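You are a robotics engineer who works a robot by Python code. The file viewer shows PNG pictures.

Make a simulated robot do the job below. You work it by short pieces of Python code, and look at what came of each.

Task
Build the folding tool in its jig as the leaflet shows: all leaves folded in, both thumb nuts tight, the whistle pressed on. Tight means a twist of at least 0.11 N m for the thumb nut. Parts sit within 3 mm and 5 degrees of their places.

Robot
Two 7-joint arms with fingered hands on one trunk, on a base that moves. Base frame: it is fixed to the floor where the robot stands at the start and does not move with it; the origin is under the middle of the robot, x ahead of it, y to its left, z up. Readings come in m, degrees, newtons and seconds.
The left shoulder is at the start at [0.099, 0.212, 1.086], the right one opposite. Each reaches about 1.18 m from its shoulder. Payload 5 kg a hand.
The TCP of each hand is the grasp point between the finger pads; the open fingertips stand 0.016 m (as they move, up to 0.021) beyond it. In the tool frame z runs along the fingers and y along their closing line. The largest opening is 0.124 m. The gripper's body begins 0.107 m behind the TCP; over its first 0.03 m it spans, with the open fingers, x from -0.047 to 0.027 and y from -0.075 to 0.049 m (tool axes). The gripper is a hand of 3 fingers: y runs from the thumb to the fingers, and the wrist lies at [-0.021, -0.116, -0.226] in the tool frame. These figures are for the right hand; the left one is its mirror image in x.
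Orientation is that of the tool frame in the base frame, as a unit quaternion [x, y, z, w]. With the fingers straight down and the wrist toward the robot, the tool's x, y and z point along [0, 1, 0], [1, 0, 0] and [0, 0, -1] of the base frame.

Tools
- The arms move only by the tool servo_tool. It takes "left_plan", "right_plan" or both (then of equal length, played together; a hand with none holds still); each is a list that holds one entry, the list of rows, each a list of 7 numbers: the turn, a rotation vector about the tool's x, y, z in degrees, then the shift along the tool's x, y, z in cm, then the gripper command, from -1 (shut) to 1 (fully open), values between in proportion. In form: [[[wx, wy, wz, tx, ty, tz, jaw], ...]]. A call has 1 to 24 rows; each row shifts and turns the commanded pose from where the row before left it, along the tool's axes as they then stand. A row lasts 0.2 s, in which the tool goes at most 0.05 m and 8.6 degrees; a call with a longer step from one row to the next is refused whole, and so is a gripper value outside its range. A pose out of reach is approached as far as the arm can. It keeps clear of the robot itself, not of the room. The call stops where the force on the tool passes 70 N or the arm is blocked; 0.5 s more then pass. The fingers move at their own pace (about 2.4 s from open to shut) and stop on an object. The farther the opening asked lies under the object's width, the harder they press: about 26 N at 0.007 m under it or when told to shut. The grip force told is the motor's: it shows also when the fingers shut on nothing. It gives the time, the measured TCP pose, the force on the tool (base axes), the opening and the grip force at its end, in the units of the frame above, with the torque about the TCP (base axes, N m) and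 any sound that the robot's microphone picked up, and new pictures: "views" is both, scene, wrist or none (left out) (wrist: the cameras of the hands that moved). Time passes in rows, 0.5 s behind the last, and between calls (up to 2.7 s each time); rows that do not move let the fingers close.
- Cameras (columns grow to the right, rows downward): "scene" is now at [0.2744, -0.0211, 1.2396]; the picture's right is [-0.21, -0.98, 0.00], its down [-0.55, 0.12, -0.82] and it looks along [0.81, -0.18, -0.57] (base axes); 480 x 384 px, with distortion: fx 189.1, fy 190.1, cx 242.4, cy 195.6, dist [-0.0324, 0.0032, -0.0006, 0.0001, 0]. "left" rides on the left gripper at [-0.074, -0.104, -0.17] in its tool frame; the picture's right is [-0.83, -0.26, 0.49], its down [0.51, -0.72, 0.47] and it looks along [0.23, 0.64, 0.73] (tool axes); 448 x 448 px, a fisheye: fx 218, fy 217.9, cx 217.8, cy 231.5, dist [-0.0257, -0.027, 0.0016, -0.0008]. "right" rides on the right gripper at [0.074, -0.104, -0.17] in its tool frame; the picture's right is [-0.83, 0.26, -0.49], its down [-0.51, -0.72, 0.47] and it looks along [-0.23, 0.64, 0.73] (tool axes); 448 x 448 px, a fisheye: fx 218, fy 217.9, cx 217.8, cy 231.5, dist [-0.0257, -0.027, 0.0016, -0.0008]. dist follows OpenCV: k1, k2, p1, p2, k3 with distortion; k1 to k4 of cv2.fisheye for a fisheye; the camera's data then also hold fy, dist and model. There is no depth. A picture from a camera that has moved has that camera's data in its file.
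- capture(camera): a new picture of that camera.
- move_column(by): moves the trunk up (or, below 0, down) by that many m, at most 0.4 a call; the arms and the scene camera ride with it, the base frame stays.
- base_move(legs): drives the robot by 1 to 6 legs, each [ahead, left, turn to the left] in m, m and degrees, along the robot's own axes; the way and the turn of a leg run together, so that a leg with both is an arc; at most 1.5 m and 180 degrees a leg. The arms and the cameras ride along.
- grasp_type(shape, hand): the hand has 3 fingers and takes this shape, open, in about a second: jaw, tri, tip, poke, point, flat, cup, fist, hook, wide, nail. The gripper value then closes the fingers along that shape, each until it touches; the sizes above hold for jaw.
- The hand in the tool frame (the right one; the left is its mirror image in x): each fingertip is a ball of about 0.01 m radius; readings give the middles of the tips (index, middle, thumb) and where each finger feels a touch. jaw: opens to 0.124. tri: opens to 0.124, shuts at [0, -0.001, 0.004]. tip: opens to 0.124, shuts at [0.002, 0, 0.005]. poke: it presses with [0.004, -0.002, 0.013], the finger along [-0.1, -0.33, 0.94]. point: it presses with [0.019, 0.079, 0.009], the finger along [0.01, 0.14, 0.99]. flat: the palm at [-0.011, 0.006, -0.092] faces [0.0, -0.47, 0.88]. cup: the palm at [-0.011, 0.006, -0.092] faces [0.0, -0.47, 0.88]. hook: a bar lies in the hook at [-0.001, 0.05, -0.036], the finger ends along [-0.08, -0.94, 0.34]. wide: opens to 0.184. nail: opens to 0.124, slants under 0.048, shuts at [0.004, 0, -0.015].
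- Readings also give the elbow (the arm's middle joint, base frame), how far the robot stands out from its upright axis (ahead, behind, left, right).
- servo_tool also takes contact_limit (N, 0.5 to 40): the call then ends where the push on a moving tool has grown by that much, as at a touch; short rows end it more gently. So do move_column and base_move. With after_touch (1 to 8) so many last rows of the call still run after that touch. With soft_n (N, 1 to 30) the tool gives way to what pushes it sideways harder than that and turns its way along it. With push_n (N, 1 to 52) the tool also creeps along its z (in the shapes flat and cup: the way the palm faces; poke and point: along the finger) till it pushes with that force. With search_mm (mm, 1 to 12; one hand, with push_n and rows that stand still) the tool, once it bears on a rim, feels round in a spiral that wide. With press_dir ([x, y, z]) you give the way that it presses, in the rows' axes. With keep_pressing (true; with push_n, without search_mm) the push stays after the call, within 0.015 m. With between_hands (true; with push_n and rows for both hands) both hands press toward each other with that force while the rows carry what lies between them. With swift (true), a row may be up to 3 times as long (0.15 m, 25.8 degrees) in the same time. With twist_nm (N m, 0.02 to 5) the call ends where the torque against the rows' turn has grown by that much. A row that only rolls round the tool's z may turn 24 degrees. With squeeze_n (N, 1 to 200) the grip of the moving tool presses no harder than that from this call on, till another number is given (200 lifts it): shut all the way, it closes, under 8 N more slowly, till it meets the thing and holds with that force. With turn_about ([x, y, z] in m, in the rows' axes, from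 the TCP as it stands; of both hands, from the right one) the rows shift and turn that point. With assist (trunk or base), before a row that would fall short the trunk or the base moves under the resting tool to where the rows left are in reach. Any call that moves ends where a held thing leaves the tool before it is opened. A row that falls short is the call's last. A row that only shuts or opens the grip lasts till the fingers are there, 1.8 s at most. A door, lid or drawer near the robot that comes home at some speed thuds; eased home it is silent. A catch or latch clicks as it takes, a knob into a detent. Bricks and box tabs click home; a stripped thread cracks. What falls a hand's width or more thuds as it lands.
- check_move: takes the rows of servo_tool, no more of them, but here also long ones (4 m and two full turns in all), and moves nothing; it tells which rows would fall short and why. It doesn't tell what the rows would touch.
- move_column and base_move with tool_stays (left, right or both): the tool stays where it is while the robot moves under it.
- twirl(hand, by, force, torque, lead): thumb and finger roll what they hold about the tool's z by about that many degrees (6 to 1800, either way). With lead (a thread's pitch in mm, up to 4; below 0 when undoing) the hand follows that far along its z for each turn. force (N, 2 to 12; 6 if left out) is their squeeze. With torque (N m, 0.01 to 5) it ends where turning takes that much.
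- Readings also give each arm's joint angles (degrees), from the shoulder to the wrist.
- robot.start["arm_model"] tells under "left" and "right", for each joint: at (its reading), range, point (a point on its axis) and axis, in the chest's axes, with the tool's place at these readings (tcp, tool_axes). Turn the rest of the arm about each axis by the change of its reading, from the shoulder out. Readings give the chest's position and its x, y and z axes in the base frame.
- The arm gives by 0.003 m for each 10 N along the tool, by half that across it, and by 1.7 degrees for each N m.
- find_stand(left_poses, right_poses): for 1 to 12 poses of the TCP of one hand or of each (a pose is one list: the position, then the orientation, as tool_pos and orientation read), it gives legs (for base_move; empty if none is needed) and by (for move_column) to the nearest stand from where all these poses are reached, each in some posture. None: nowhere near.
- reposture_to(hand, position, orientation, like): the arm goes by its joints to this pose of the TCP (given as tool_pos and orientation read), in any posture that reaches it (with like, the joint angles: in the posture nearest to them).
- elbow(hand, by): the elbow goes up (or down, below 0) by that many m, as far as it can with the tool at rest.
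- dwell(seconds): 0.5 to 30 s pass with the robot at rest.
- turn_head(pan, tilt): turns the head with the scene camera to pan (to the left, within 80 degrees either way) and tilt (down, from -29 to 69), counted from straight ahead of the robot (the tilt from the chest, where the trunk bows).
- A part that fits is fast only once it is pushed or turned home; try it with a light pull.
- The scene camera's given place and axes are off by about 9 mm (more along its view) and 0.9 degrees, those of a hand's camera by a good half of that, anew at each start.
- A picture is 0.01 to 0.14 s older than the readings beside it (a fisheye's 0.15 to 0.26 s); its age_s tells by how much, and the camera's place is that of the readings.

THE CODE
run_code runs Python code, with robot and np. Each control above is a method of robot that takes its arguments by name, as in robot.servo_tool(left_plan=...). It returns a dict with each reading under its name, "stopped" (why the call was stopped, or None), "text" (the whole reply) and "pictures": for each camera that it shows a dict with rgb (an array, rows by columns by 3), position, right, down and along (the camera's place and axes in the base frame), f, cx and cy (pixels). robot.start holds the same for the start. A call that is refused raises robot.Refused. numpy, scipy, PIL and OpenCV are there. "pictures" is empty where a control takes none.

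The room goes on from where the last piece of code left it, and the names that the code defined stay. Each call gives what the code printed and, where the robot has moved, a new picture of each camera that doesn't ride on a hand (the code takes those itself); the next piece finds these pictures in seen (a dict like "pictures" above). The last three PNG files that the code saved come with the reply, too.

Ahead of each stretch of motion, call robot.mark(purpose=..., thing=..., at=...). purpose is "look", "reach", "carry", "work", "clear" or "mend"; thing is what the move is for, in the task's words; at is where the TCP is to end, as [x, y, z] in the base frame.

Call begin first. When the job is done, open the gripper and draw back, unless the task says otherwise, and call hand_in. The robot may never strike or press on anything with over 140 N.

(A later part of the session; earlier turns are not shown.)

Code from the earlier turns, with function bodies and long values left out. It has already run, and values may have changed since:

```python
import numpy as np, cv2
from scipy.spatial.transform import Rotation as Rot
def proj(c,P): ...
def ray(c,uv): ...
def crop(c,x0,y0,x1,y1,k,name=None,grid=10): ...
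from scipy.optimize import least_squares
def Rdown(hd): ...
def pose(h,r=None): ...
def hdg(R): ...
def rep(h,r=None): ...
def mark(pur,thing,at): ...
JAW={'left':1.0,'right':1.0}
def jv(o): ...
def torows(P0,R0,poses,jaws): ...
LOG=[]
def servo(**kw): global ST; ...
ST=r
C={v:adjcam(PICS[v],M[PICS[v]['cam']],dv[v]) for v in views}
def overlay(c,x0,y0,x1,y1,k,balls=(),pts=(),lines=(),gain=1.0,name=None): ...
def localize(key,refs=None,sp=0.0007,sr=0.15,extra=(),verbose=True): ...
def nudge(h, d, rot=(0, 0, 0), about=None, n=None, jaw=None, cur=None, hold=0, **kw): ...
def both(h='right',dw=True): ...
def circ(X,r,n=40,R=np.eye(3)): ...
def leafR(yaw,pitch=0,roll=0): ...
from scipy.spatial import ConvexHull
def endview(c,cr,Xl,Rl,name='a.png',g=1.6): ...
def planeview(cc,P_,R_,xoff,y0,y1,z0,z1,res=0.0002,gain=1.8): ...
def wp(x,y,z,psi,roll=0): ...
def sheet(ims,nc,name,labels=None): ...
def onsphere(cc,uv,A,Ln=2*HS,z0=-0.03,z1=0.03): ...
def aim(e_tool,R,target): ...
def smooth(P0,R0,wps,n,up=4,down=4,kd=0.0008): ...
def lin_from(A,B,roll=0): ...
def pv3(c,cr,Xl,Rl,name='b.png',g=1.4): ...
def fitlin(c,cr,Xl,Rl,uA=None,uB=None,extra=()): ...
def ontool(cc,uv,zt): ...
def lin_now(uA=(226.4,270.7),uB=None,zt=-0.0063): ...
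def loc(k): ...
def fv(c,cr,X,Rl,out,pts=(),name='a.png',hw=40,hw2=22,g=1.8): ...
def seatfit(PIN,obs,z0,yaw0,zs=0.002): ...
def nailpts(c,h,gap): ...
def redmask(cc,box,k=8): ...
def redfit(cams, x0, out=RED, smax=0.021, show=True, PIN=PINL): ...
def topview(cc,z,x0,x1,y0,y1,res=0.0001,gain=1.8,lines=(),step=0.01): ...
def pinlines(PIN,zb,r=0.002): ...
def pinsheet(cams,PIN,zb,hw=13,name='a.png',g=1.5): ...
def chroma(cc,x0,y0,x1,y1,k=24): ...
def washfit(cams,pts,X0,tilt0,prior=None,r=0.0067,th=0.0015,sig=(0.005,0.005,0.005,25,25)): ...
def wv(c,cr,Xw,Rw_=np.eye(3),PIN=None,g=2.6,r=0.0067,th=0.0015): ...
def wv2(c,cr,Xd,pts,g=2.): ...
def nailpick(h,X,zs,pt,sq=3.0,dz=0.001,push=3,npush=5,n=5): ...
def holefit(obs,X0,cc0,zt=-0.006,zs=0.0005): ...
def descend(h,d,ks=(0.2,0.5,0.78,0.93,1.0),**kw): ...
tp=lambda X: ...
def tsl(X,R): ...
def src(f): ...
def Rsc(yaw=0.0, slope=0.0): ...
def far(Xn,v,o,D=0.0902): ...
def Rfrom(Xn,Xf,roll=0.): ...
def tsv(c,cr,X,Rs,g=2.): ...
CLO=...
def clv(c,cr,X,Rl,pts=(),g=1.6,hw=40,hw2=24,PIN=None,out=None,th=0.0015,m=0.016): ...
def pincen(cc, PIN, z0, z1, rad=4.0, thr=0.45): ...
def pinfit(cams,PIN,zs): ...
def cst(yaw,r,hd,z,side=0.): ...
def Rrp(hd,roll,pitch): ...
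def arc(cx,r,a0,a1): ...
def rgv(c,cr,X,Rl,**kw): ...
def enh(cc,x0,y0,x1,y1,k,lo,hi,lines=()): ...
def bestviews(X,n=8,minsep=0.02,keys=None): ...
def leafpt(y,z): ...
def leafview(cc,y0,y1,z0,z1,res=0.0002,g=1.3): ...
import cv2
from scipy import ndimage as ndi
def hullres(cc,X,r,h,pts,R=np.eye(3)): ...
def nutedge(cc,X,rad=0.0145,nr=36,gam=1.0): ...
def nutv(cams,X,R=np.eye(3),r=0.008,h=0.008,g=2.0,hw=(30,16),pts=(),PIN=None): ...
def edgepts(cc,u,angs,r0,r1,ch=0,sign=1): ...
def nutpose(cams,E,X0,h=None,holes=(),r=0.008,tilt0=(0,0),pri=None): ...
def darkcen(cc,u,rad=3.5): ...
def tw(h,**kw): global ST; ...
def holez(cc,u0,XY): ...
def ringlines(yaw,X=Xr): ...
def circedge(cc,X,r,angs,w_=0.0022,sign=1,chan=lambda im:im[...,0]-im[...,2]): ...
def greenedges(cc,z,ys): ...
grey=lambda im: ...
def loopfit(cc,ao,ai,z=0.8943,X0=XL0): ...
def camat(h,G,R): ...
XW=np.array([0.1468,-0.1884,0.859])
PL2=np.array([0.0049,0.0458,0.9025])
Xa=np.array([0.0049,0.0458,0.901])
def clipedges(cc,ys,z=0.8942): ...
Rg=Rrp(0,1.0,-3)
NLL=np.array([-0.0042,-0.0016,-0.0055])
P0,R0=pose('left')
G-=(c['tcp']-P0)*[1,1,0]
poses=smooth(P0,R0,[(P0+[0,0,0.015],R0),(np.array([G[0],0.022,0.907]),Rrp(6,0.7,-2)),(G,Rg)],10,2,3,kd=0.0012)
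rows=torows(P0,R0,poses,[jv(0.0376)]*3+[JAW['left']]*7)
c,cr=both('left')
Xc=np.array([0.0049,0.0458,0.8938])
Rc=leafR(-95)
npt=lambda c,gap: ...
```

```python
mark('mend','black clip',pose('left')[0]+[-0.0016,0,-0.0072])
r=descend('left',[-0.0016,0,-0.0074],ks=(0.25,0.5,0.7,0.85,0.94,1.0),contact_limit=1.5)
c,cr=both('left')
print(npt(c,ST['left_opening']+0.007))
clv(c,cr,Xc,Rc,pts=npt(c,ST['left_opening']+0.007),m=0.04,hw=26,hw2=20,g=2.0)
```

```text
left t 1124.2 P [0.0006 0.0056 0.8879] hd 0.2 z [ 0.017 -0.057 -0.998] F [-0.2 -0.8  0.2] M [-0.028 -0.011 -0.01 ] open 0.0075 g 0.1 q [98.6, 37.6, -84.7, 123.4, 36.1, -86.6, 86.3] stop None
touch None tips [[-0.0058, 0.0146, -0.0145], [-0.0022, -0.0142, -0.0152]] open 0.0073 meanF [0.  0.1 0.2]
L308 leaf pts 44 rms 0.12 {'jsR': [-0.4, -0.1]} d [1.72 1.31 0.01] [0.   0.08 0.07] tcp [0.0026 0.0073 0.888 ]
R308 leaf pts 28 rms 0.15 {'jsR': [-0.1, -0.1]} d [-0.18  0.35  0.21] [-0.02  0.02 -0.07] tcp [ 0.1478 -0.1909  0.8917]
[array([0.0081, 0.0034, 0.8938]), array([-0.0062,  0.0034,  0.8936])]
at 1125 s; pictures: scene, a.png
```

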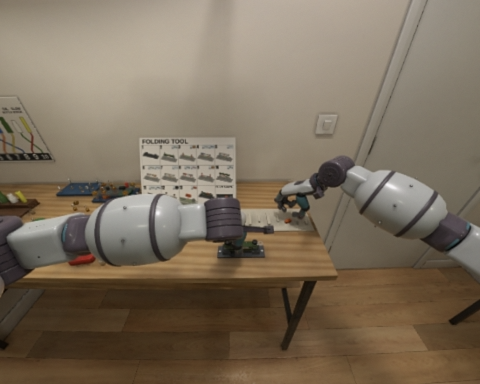

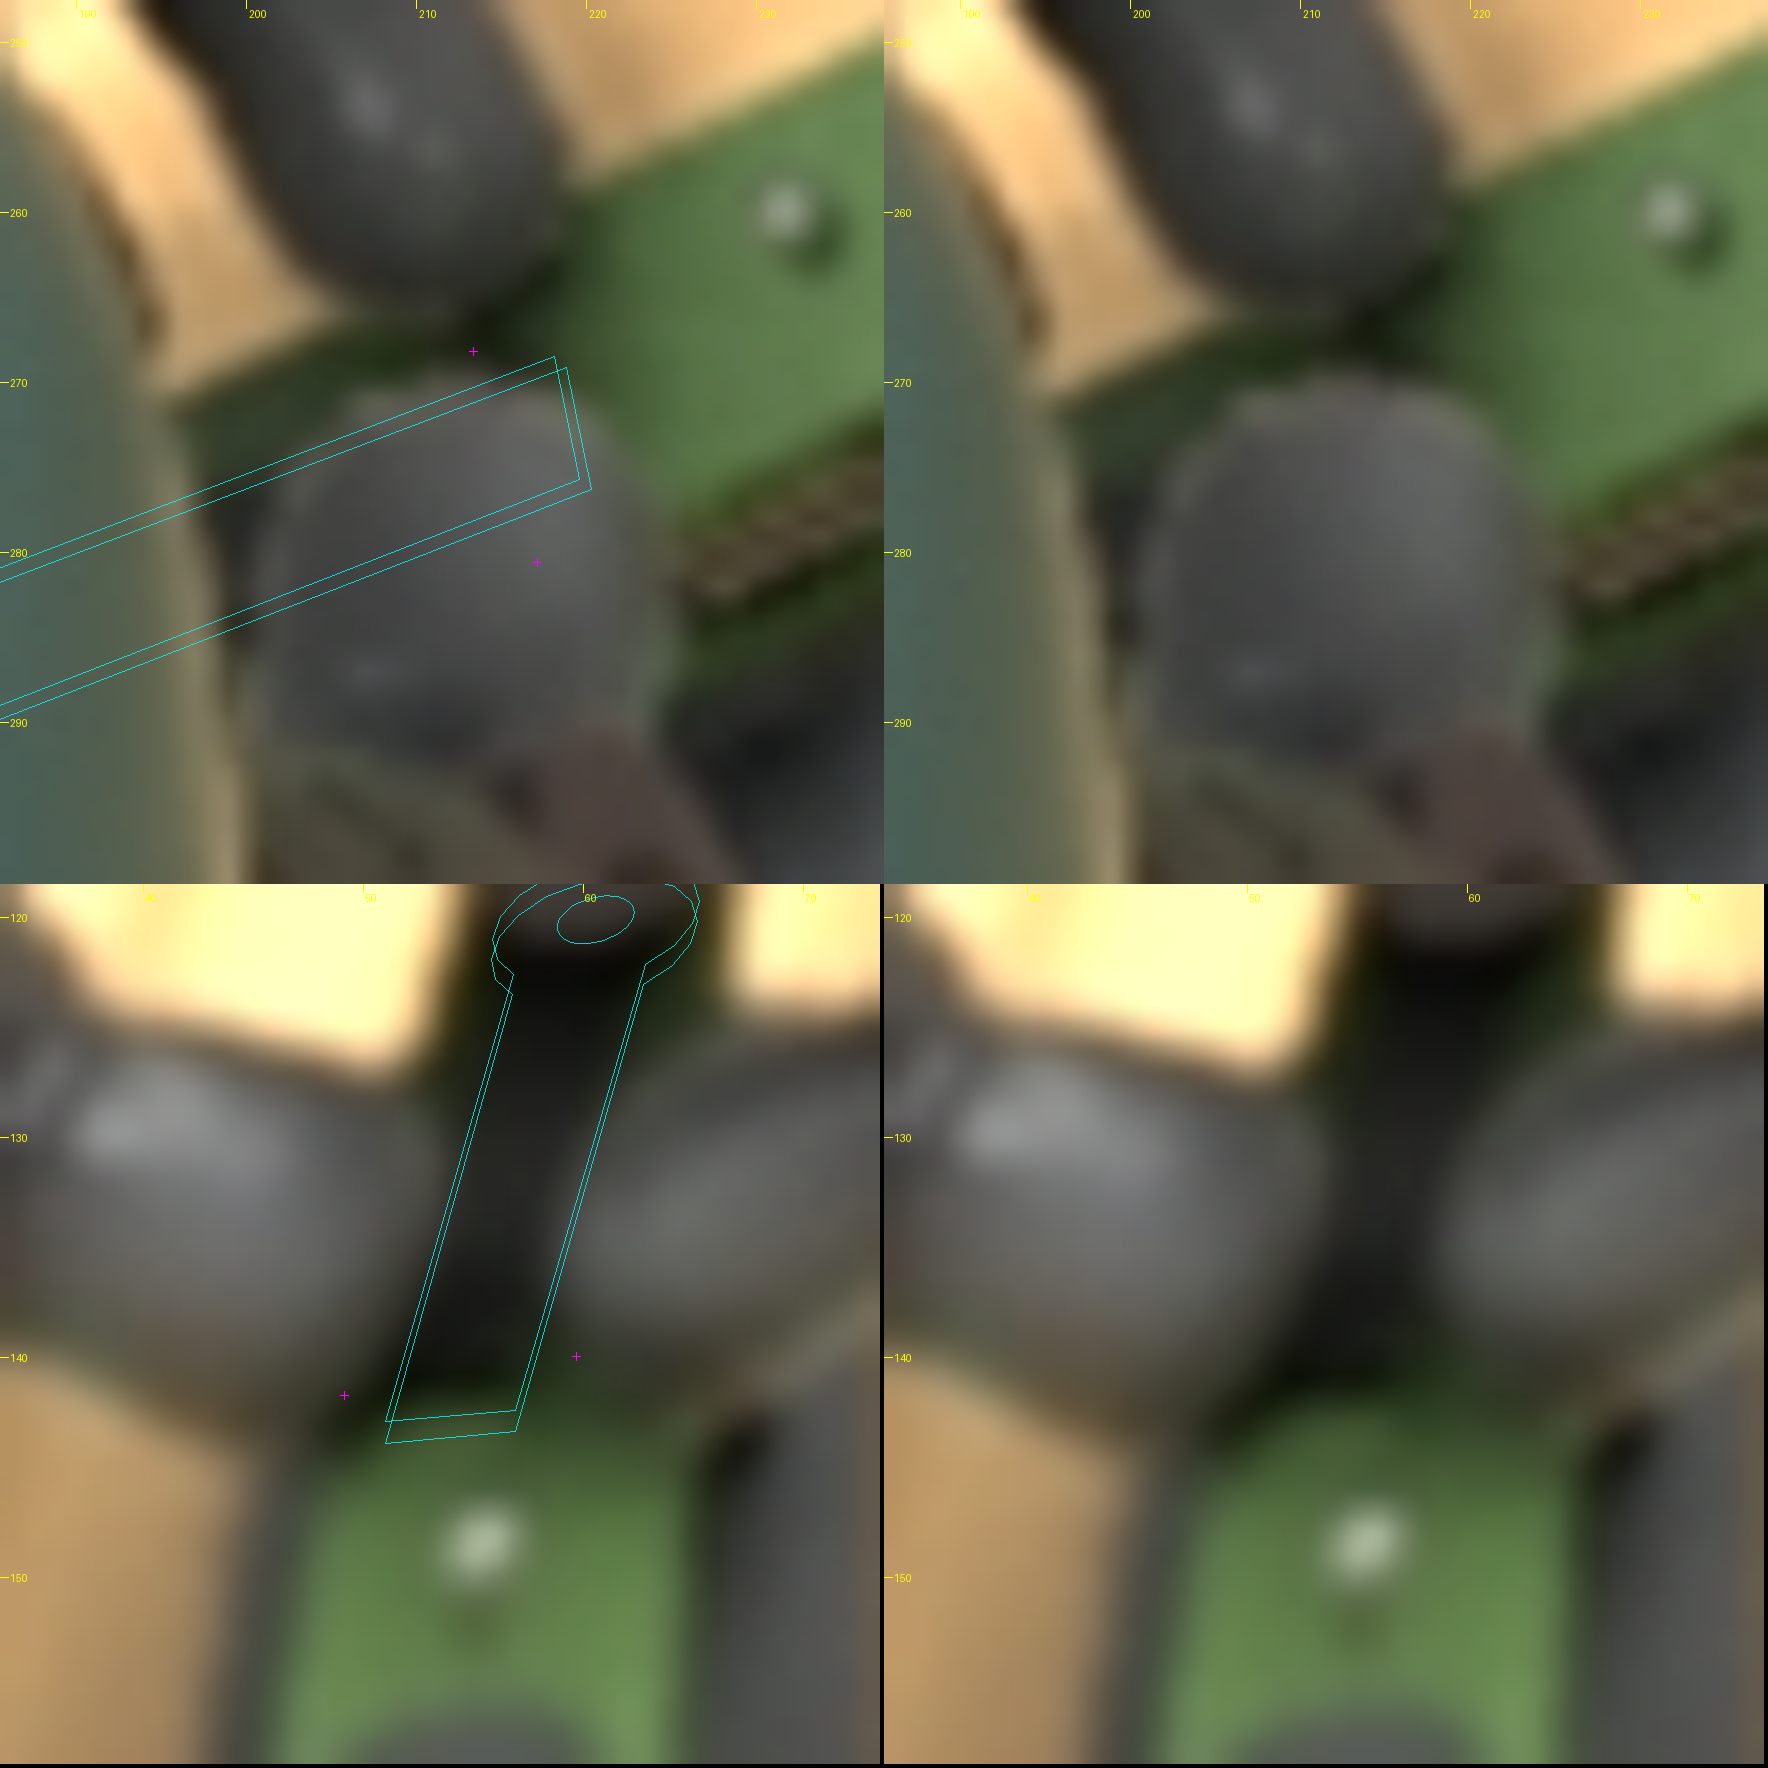

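```python
mark('mend','black clip',pose('left')[0]+[0.0064,0,0])
r=nudge('left',[0.0064,0,-0.0001],n=7,contact_limit=5)
c,cr=both('left')
print(npt(c,ST['left_opening']+0.007))
clv(c,cr,Xc,leafR(-90),pts=npt(c,ST['left_opening']+0.007),m=0.04,hw=26,hw2=20,g=2.5)
```

```text
left t 1127.0 P [0.0079 0.0059 0.8892] hd 0.2 z [ 0.017 -0.057 -0.998] F [-1.8  0.2 -0.1] M [-0.015 -0.017  0.   ] open 0.0074 g 0.1 q [98.7, 37.4, -84.4, 122.4, 36.4, -86.1, 85.6] stop None
touch [None, None, [0.0022, -0.008, -0.0057]] tips [[-0.0062, 0.0132, -0.0144], [-0.0026, -0.0151, -0.0159]] open 0.0074 meanF [-1.  -0.3 -0.1]
L309 leaf pts 44 rms 0.08 {'jsR': [-0.3, -0.1]} d [ 1.35  0.85 -0.13] [0.01 0.05 0.06] tcp [0.0096 0.007  0.8887]
R309 leaf pts 28 rms 0.14 {'jsR': [-0.1, -0.1]} d [-0.17  0.42  0.21] [-0.02  0.02 -0.07] tcp [ 0.1478 -0.1908  0.8918]
[array([0.0151, 0.0031, 0.8945]), array([0.0007, 0.003 , 0.8943])]
at 1128 s; pictures: scene, a.png
```

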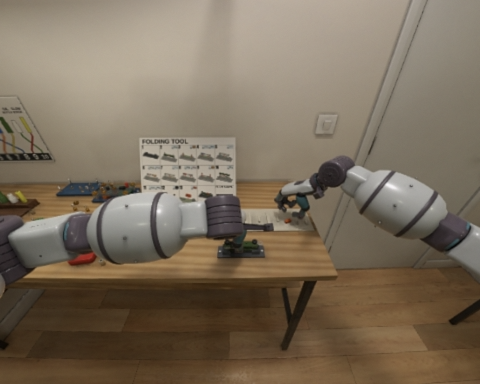

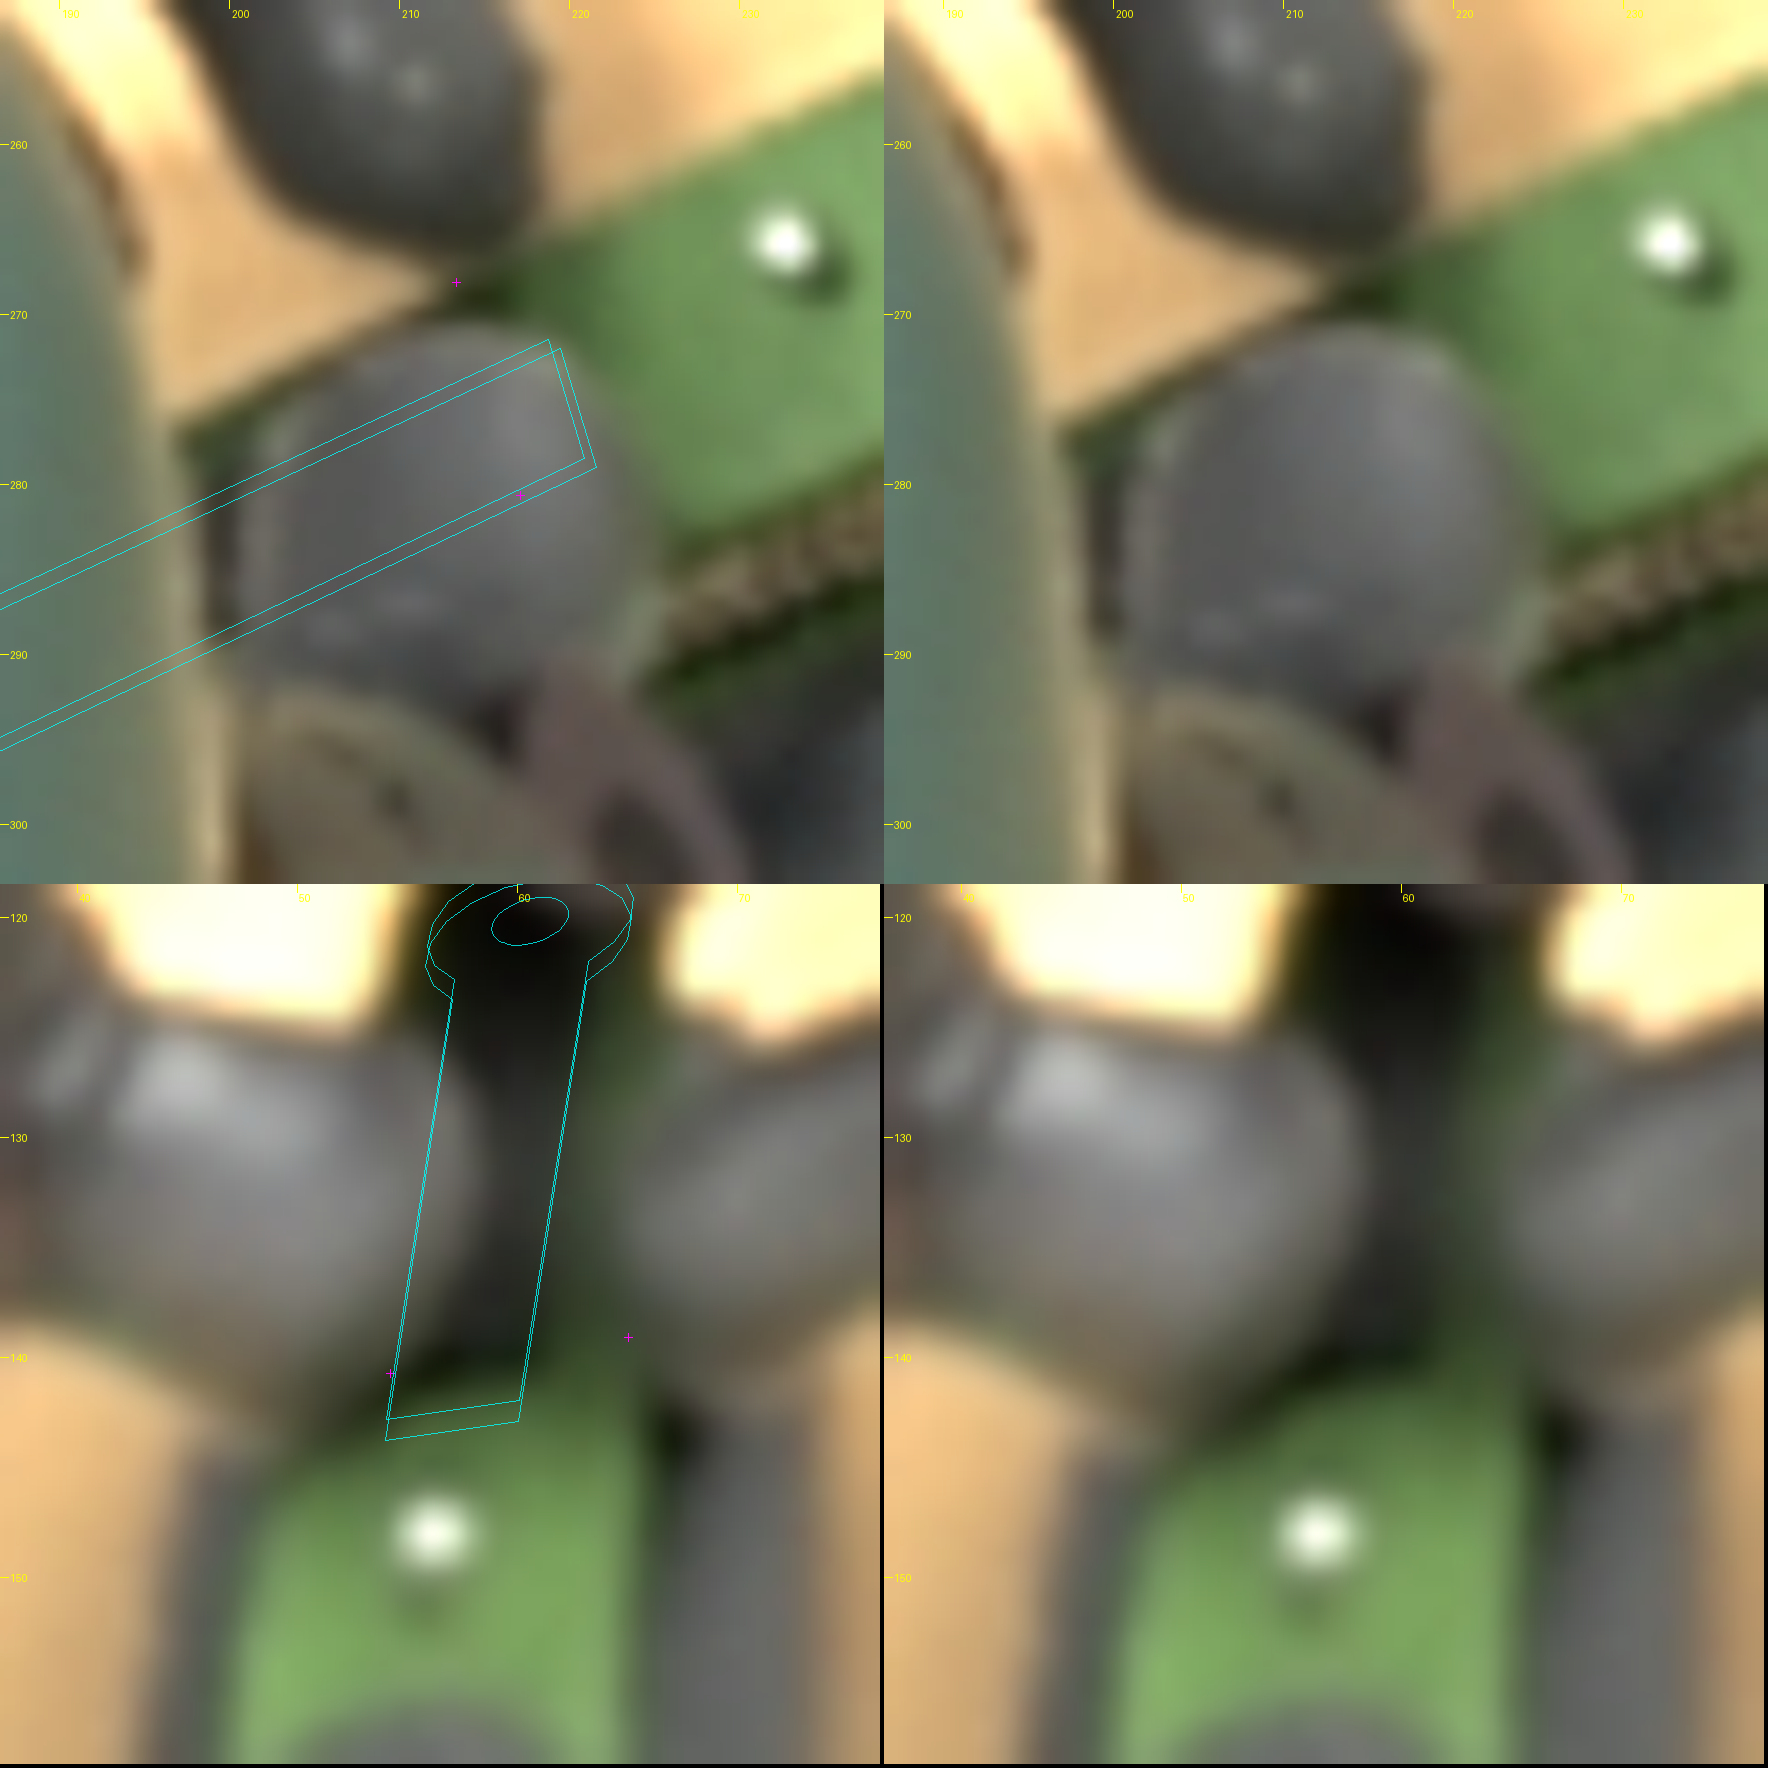

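```python
ks=bestviews(XW,8,0.03);print(ks)
ims=[];lab=[]
for k in ['R309']+[k for k in ks if k not in ('R297',)][:7]:
    cc=C[k];u=proj(cc,XW).astype(int);v=cc['position']-XW
    ims.append(overlay(cc,u[0]-24,u[1]-24,u[0]+24,u[1]+24,10,gain=1.3));lab.append('%s d%.3f el%.0f az%.0f'%(k,np.linalg.norm(v),np.degrees(np.arcsin(v[2]/np.linalg.norm(v))),np.degrees(np.arctan2(v[1],v[0]))))
sheet(ims,4,'a.png',lab)
sheet([crop(cr,0,0,448,448,3,grid=50)],1,'b.png')
```

```text
['L64', 'R197', 'R183', 'R220', 'L152', 'R300', 'R44', 'L66']
at 1128 s; pictures: a.png, b.png
```

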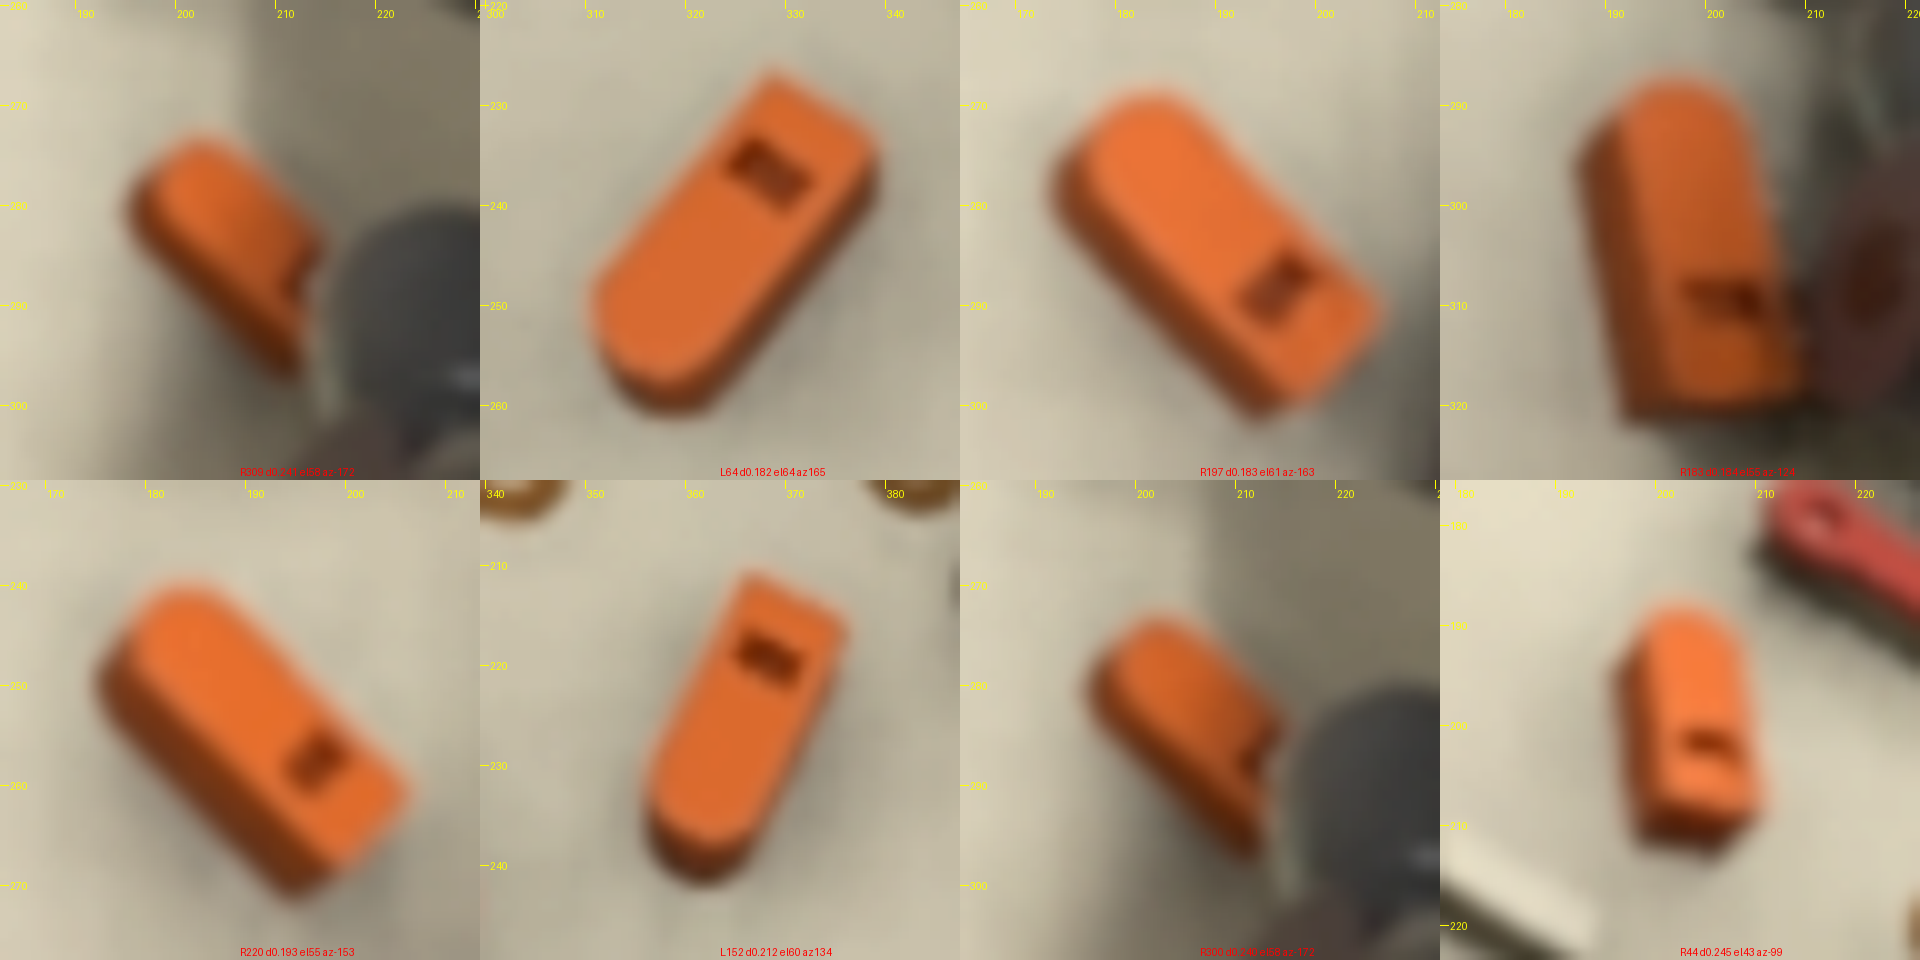

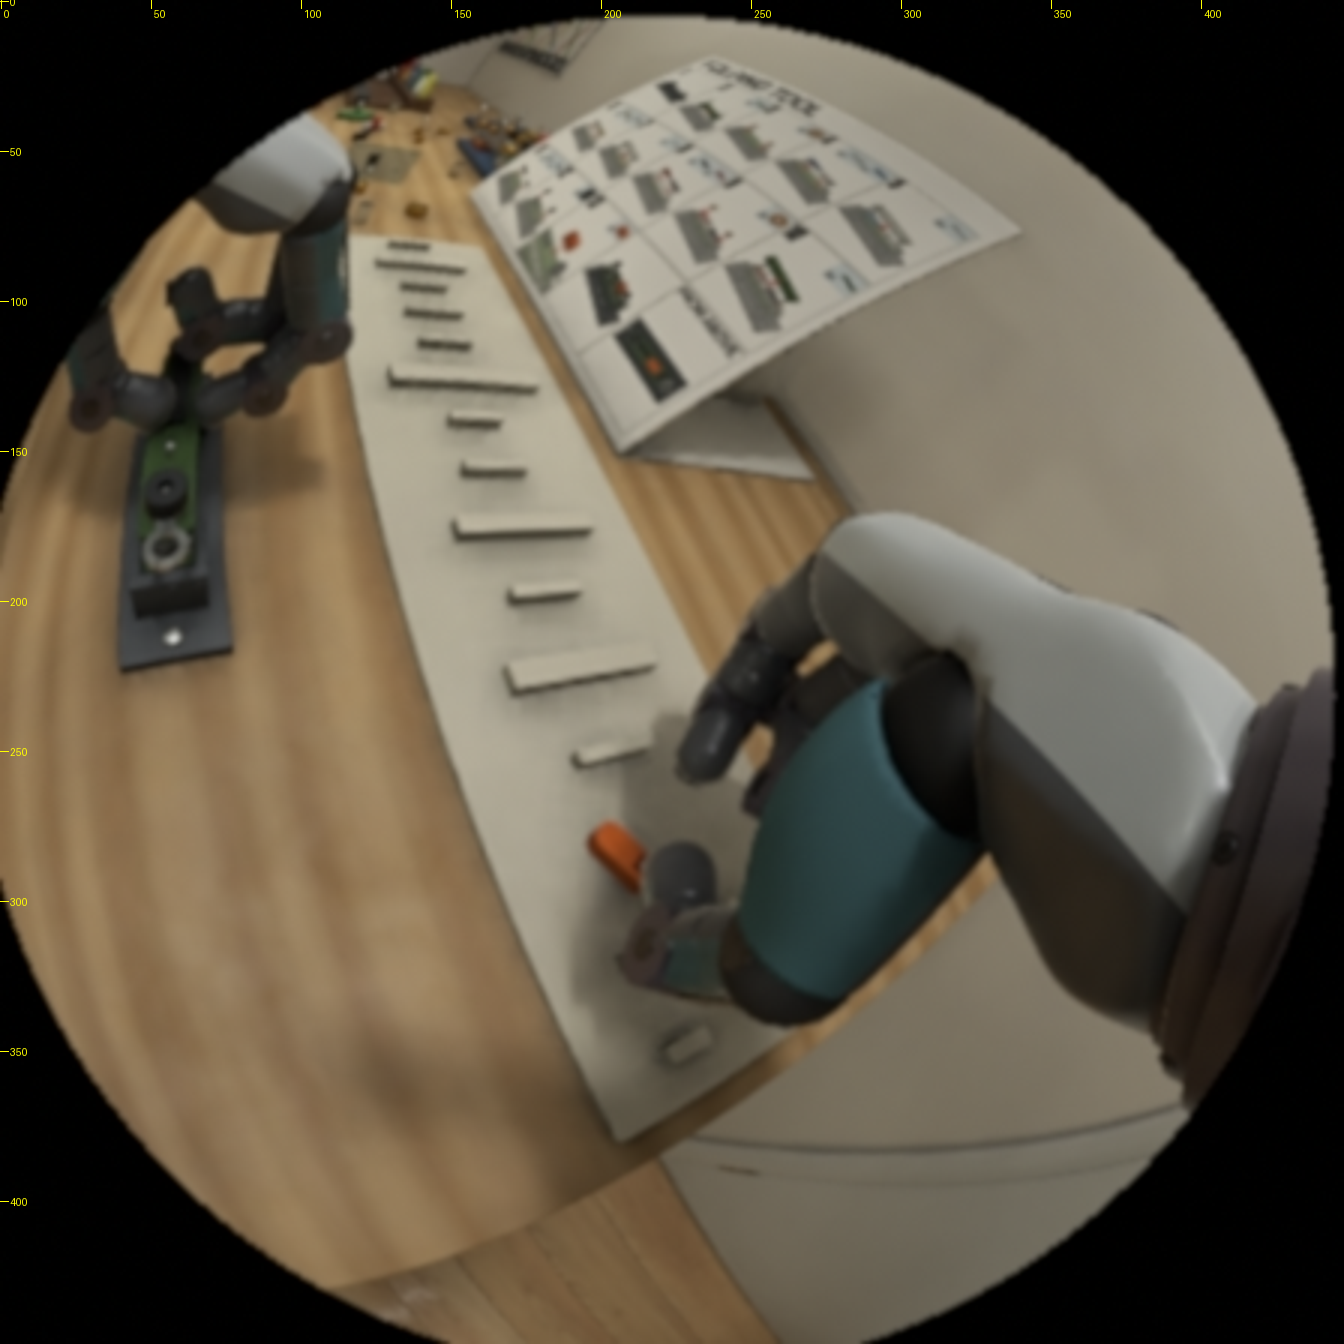

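```python
def whout(L,W):
    t=np.linspace(-np.pi/2,np.pi/2,15);return np.r_[[[-L/2,-W/2,0]],np.c_[L/2-W/2+W/2*np.cos(t),W/2*np.sin(t),0*t],[[-L/2,W/2,0]],[[-L/2,-W/2,0]]]
def whedge(cc,X,hw=30,excl=True):
    u=proj(cc,X).astype(int);im=cc['rgb'][u[1]-hw:u[1]+hw,u[0]-hw:u[0]+hw].astype(np.float32);k=6
    I=cv2.resize(im,None,fx=k,fy=k,interpolation=cv2.INTER_CUBIC);S=(I[...,0]-I[...,1])/(I[...,0]+I[...,1]+8)
    m=(S>0.2).astype(np.uint8);cn=max(cv2.findContours(m,cv2.RETR_EXTERNAL,cv2.CHAIN_APPROX_NONE)[0],key=cv2.contourArea)[:,0]
    return (cn[::8]+0.5)/k-0.5+u-hw
def whres(cc,X,R,L,W,H,pts):
    o=whout(L,W);Hh=ConvexHull(proj(cc,X+np.r_[o+[0,0,H/2],o-[0,0,H/2]]@R.T)).equations;return (pts@Hh[:,:2].T+Hh[:,2]).max(1)
ks=['L64','R197','R220','L152','R44']
cs_=[localize(k,verbose=False) for k in ks];E=[whedge(cc,XW) for cc in cs_]
f=lambda x:np.concatenate([whres(cc,x[:3],leafR(x[3]),*x[4:7],e) for cc,e in zip(cs_,E)])
r_=least_squares(f,np.r_[XW,114,0.03,0.011,0.008],x_scale=[1e-3]*3+[2]+[1e-3]*3,loss='soft_l1',f_scale=0.4);print(r_.x.round(4),np.sqrt(np.mean(r_.fun**2)))
WX=r_.x.copy()
def whv(cams,X,R,hw=(26,20),g=1.5,pts=(),STUD=None,dims=None):
    L_,W_,H_=dims or WD;o=whout(L_,W_);Ls=[X+(o+[0,0,s*H_/2])@R.T for s in(1,-1)]+[circ(X-R@[0,0,H_/2],0.002,R=R)];ims=[]
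    if STUD is not None: Ls+=[[STUD,STUD-[0,0,0.005]],circ(STUD,0.0018)]
    for cc,h_ in zip(cams,hw):
        u=proj(cc,X).astype(int)
        if u.min()>h_ and u.max()<448-h_: ims+=[overlay(cc,u[0]-h_,u[1]-h_,u[0]+h_,u[1]+h_,int(450/h_),lines=ll,pts=pp,gain=g) for ll,pp in((Ls,pts),([],[]))]
    sheet(ims,2,'a.png')
WD=tuple(WX[4:7])
whv((cr,cs_[1]),WX[:3],leafR(WX[3]),hw=(22,22),g=1.3)
```

```text
[  0.1459  -0.1886   0.86   116.1092   0.0269   0.0111   0.0083] 0.5226294498624146
at 1128 s; pictures: a.png
```

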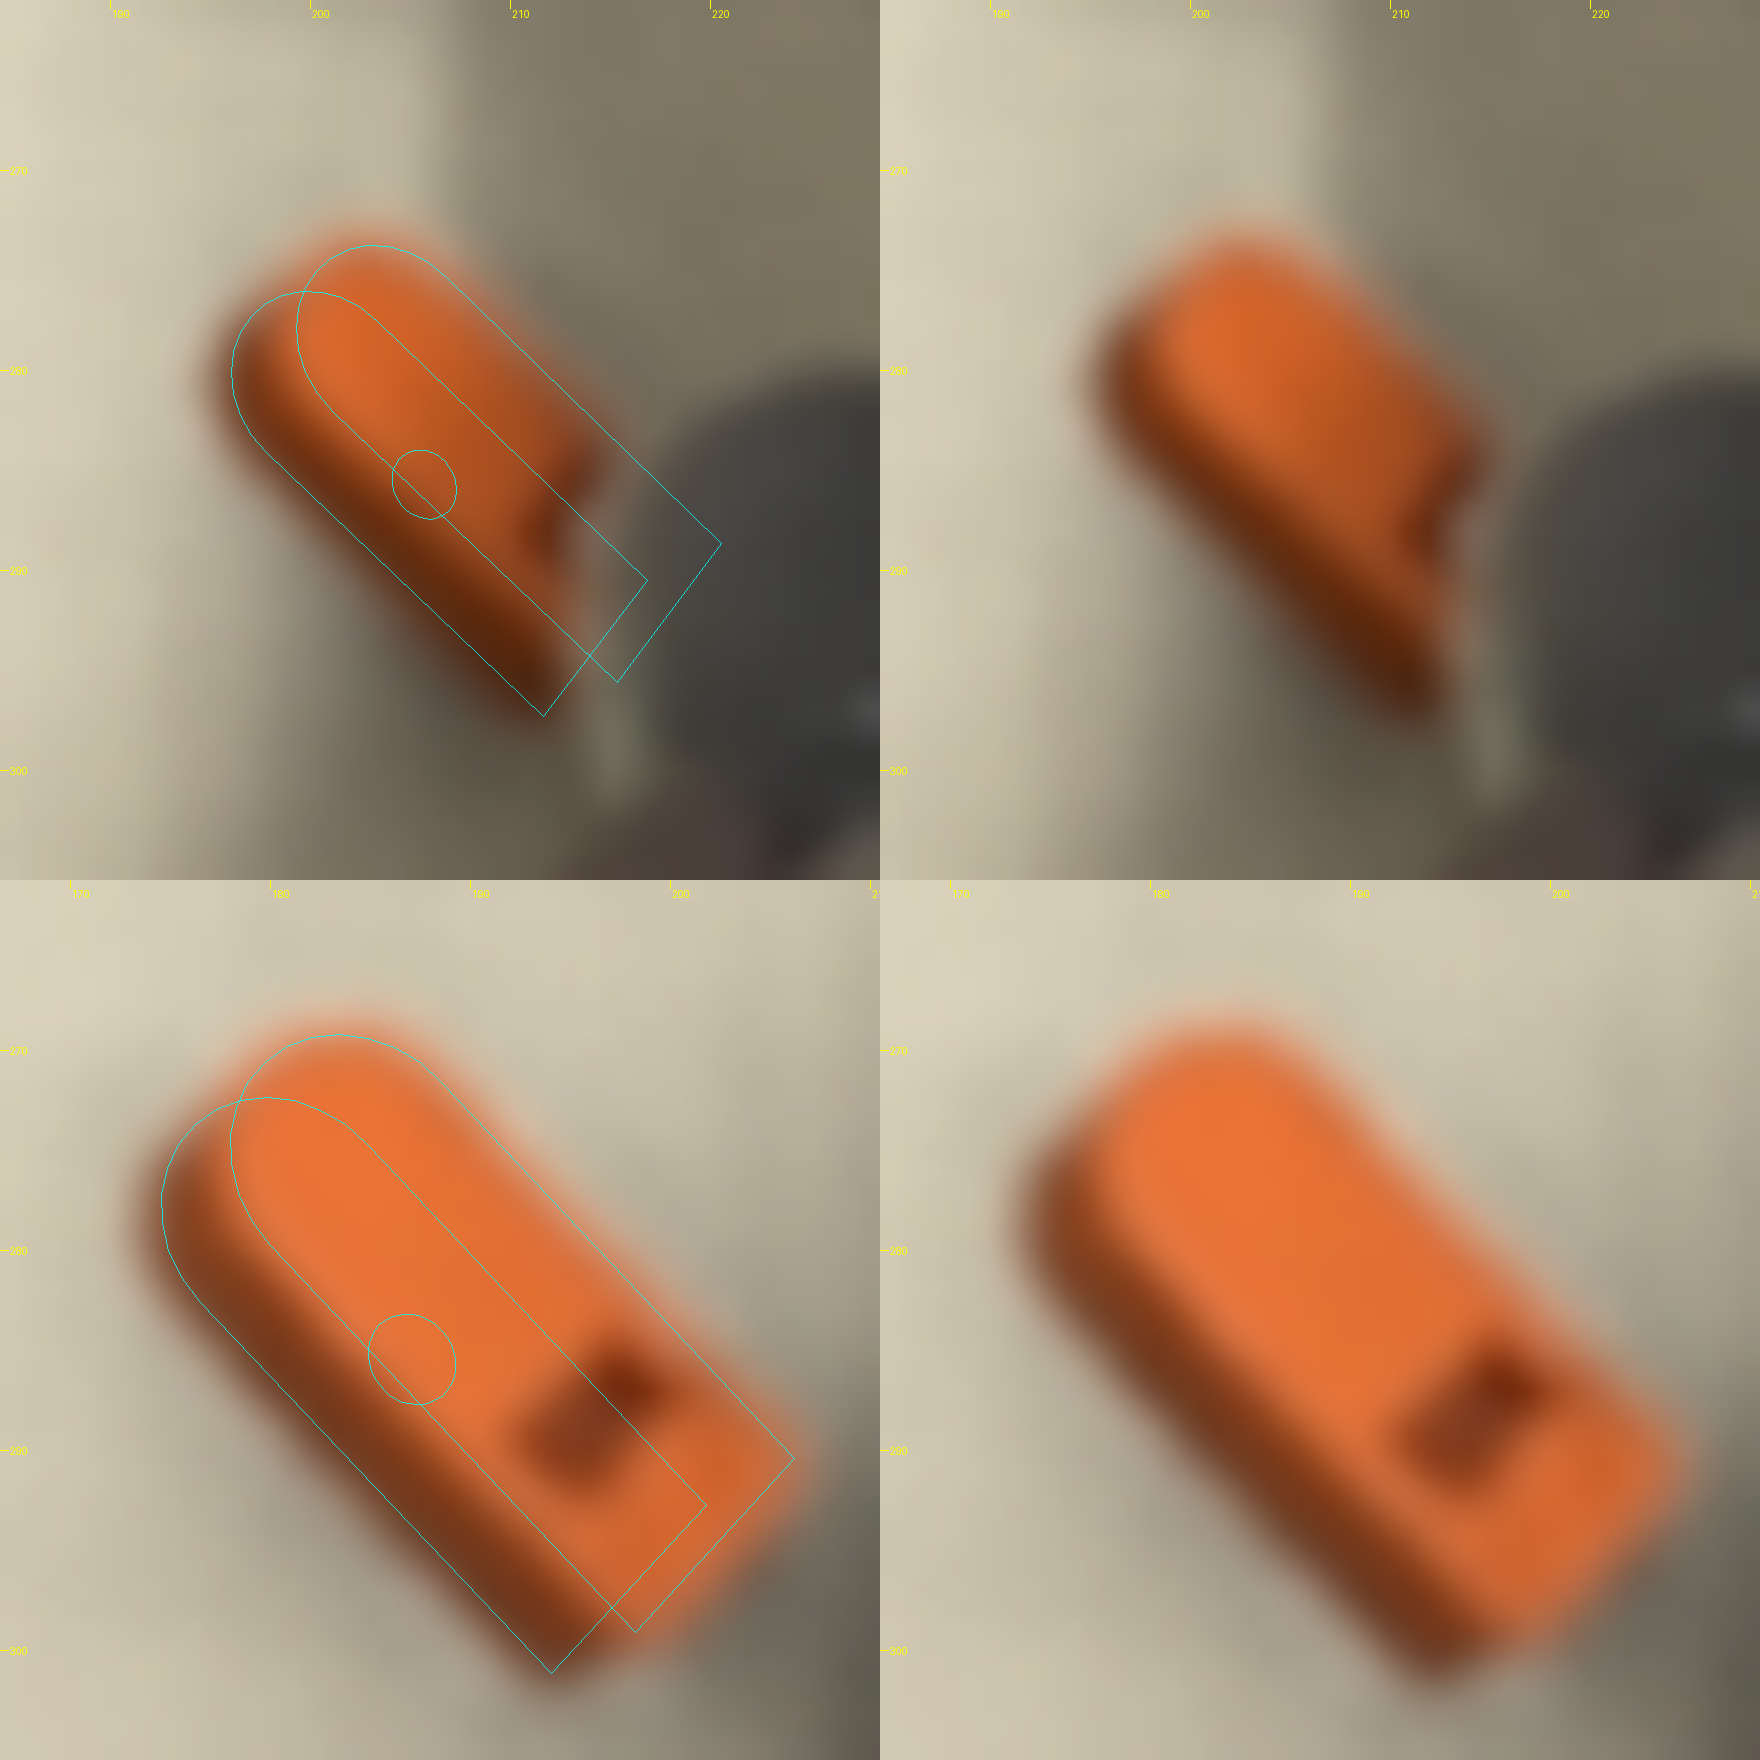

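```python
WD=(0.028,0.012,0.009)
def leafpx(cc,uv):
    v=ray(cc,uv);o=cc['position'];t=(0.581*o[2]-0.248-o[0])/(v[0]-0.581*v[2]);return o+t*v
Xfa=leafpx(cr,(216,120));X13=leafpx(cr,(186,82));print(Xfa,X13)
ims=[]
for X,hy,hz in ((Xfa,0.042,0.016),(X13,0.042,0.032)):
    ks=bestviews(X,10,0.015);print([(k,round(np.linalg.norm(C[k]['position']-X),3)) for k in ks])
    ims.append([leafview(localize(k,verbose=False),X[1]-hy,X[1]+hy,X[2]-hz,X[2]+hz,res=0.00009) for k in ks[:6]])
sheet(ims[0],2,'a.png');sheet(ims[1][:4],2,'b.png')
```

```text
[0.2712 0.0695 0.8937] [0.2693 0.2331 0.8903]
[('L150', np.float64(0.191)), ('L140', np.float64(0.21)), ('L126', np.float64(0.224)), ('R50', np.float64(0.224)), ('R248', np.float64(0.229)), ('L4', np.float64(0.237)), ('L141', np.float64(0.238)), ('R246', np.float64(0.239)), ('R279', np.float64(0.239)), ('L169', np.float64(0.241))]
L150 no landmarks, tcp [ 0.2139 -0.0407  0.8595]
[('L115', np.float64(0.246)), ('L82', np.float64(0.254)), ('L2', np.float64(0.255)), ('R50', np.float64(0.268)), ('L91', np.float64(0.27)), ('L105', np.float64(0.274)), ('L4', np.float64(0.276)), ('L86', np.float64(0.279)), ('L94', np.float64(0.281)), ('L84', np.float64(0.292))]
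at 1128 s; pictures: a.png, b.png
```

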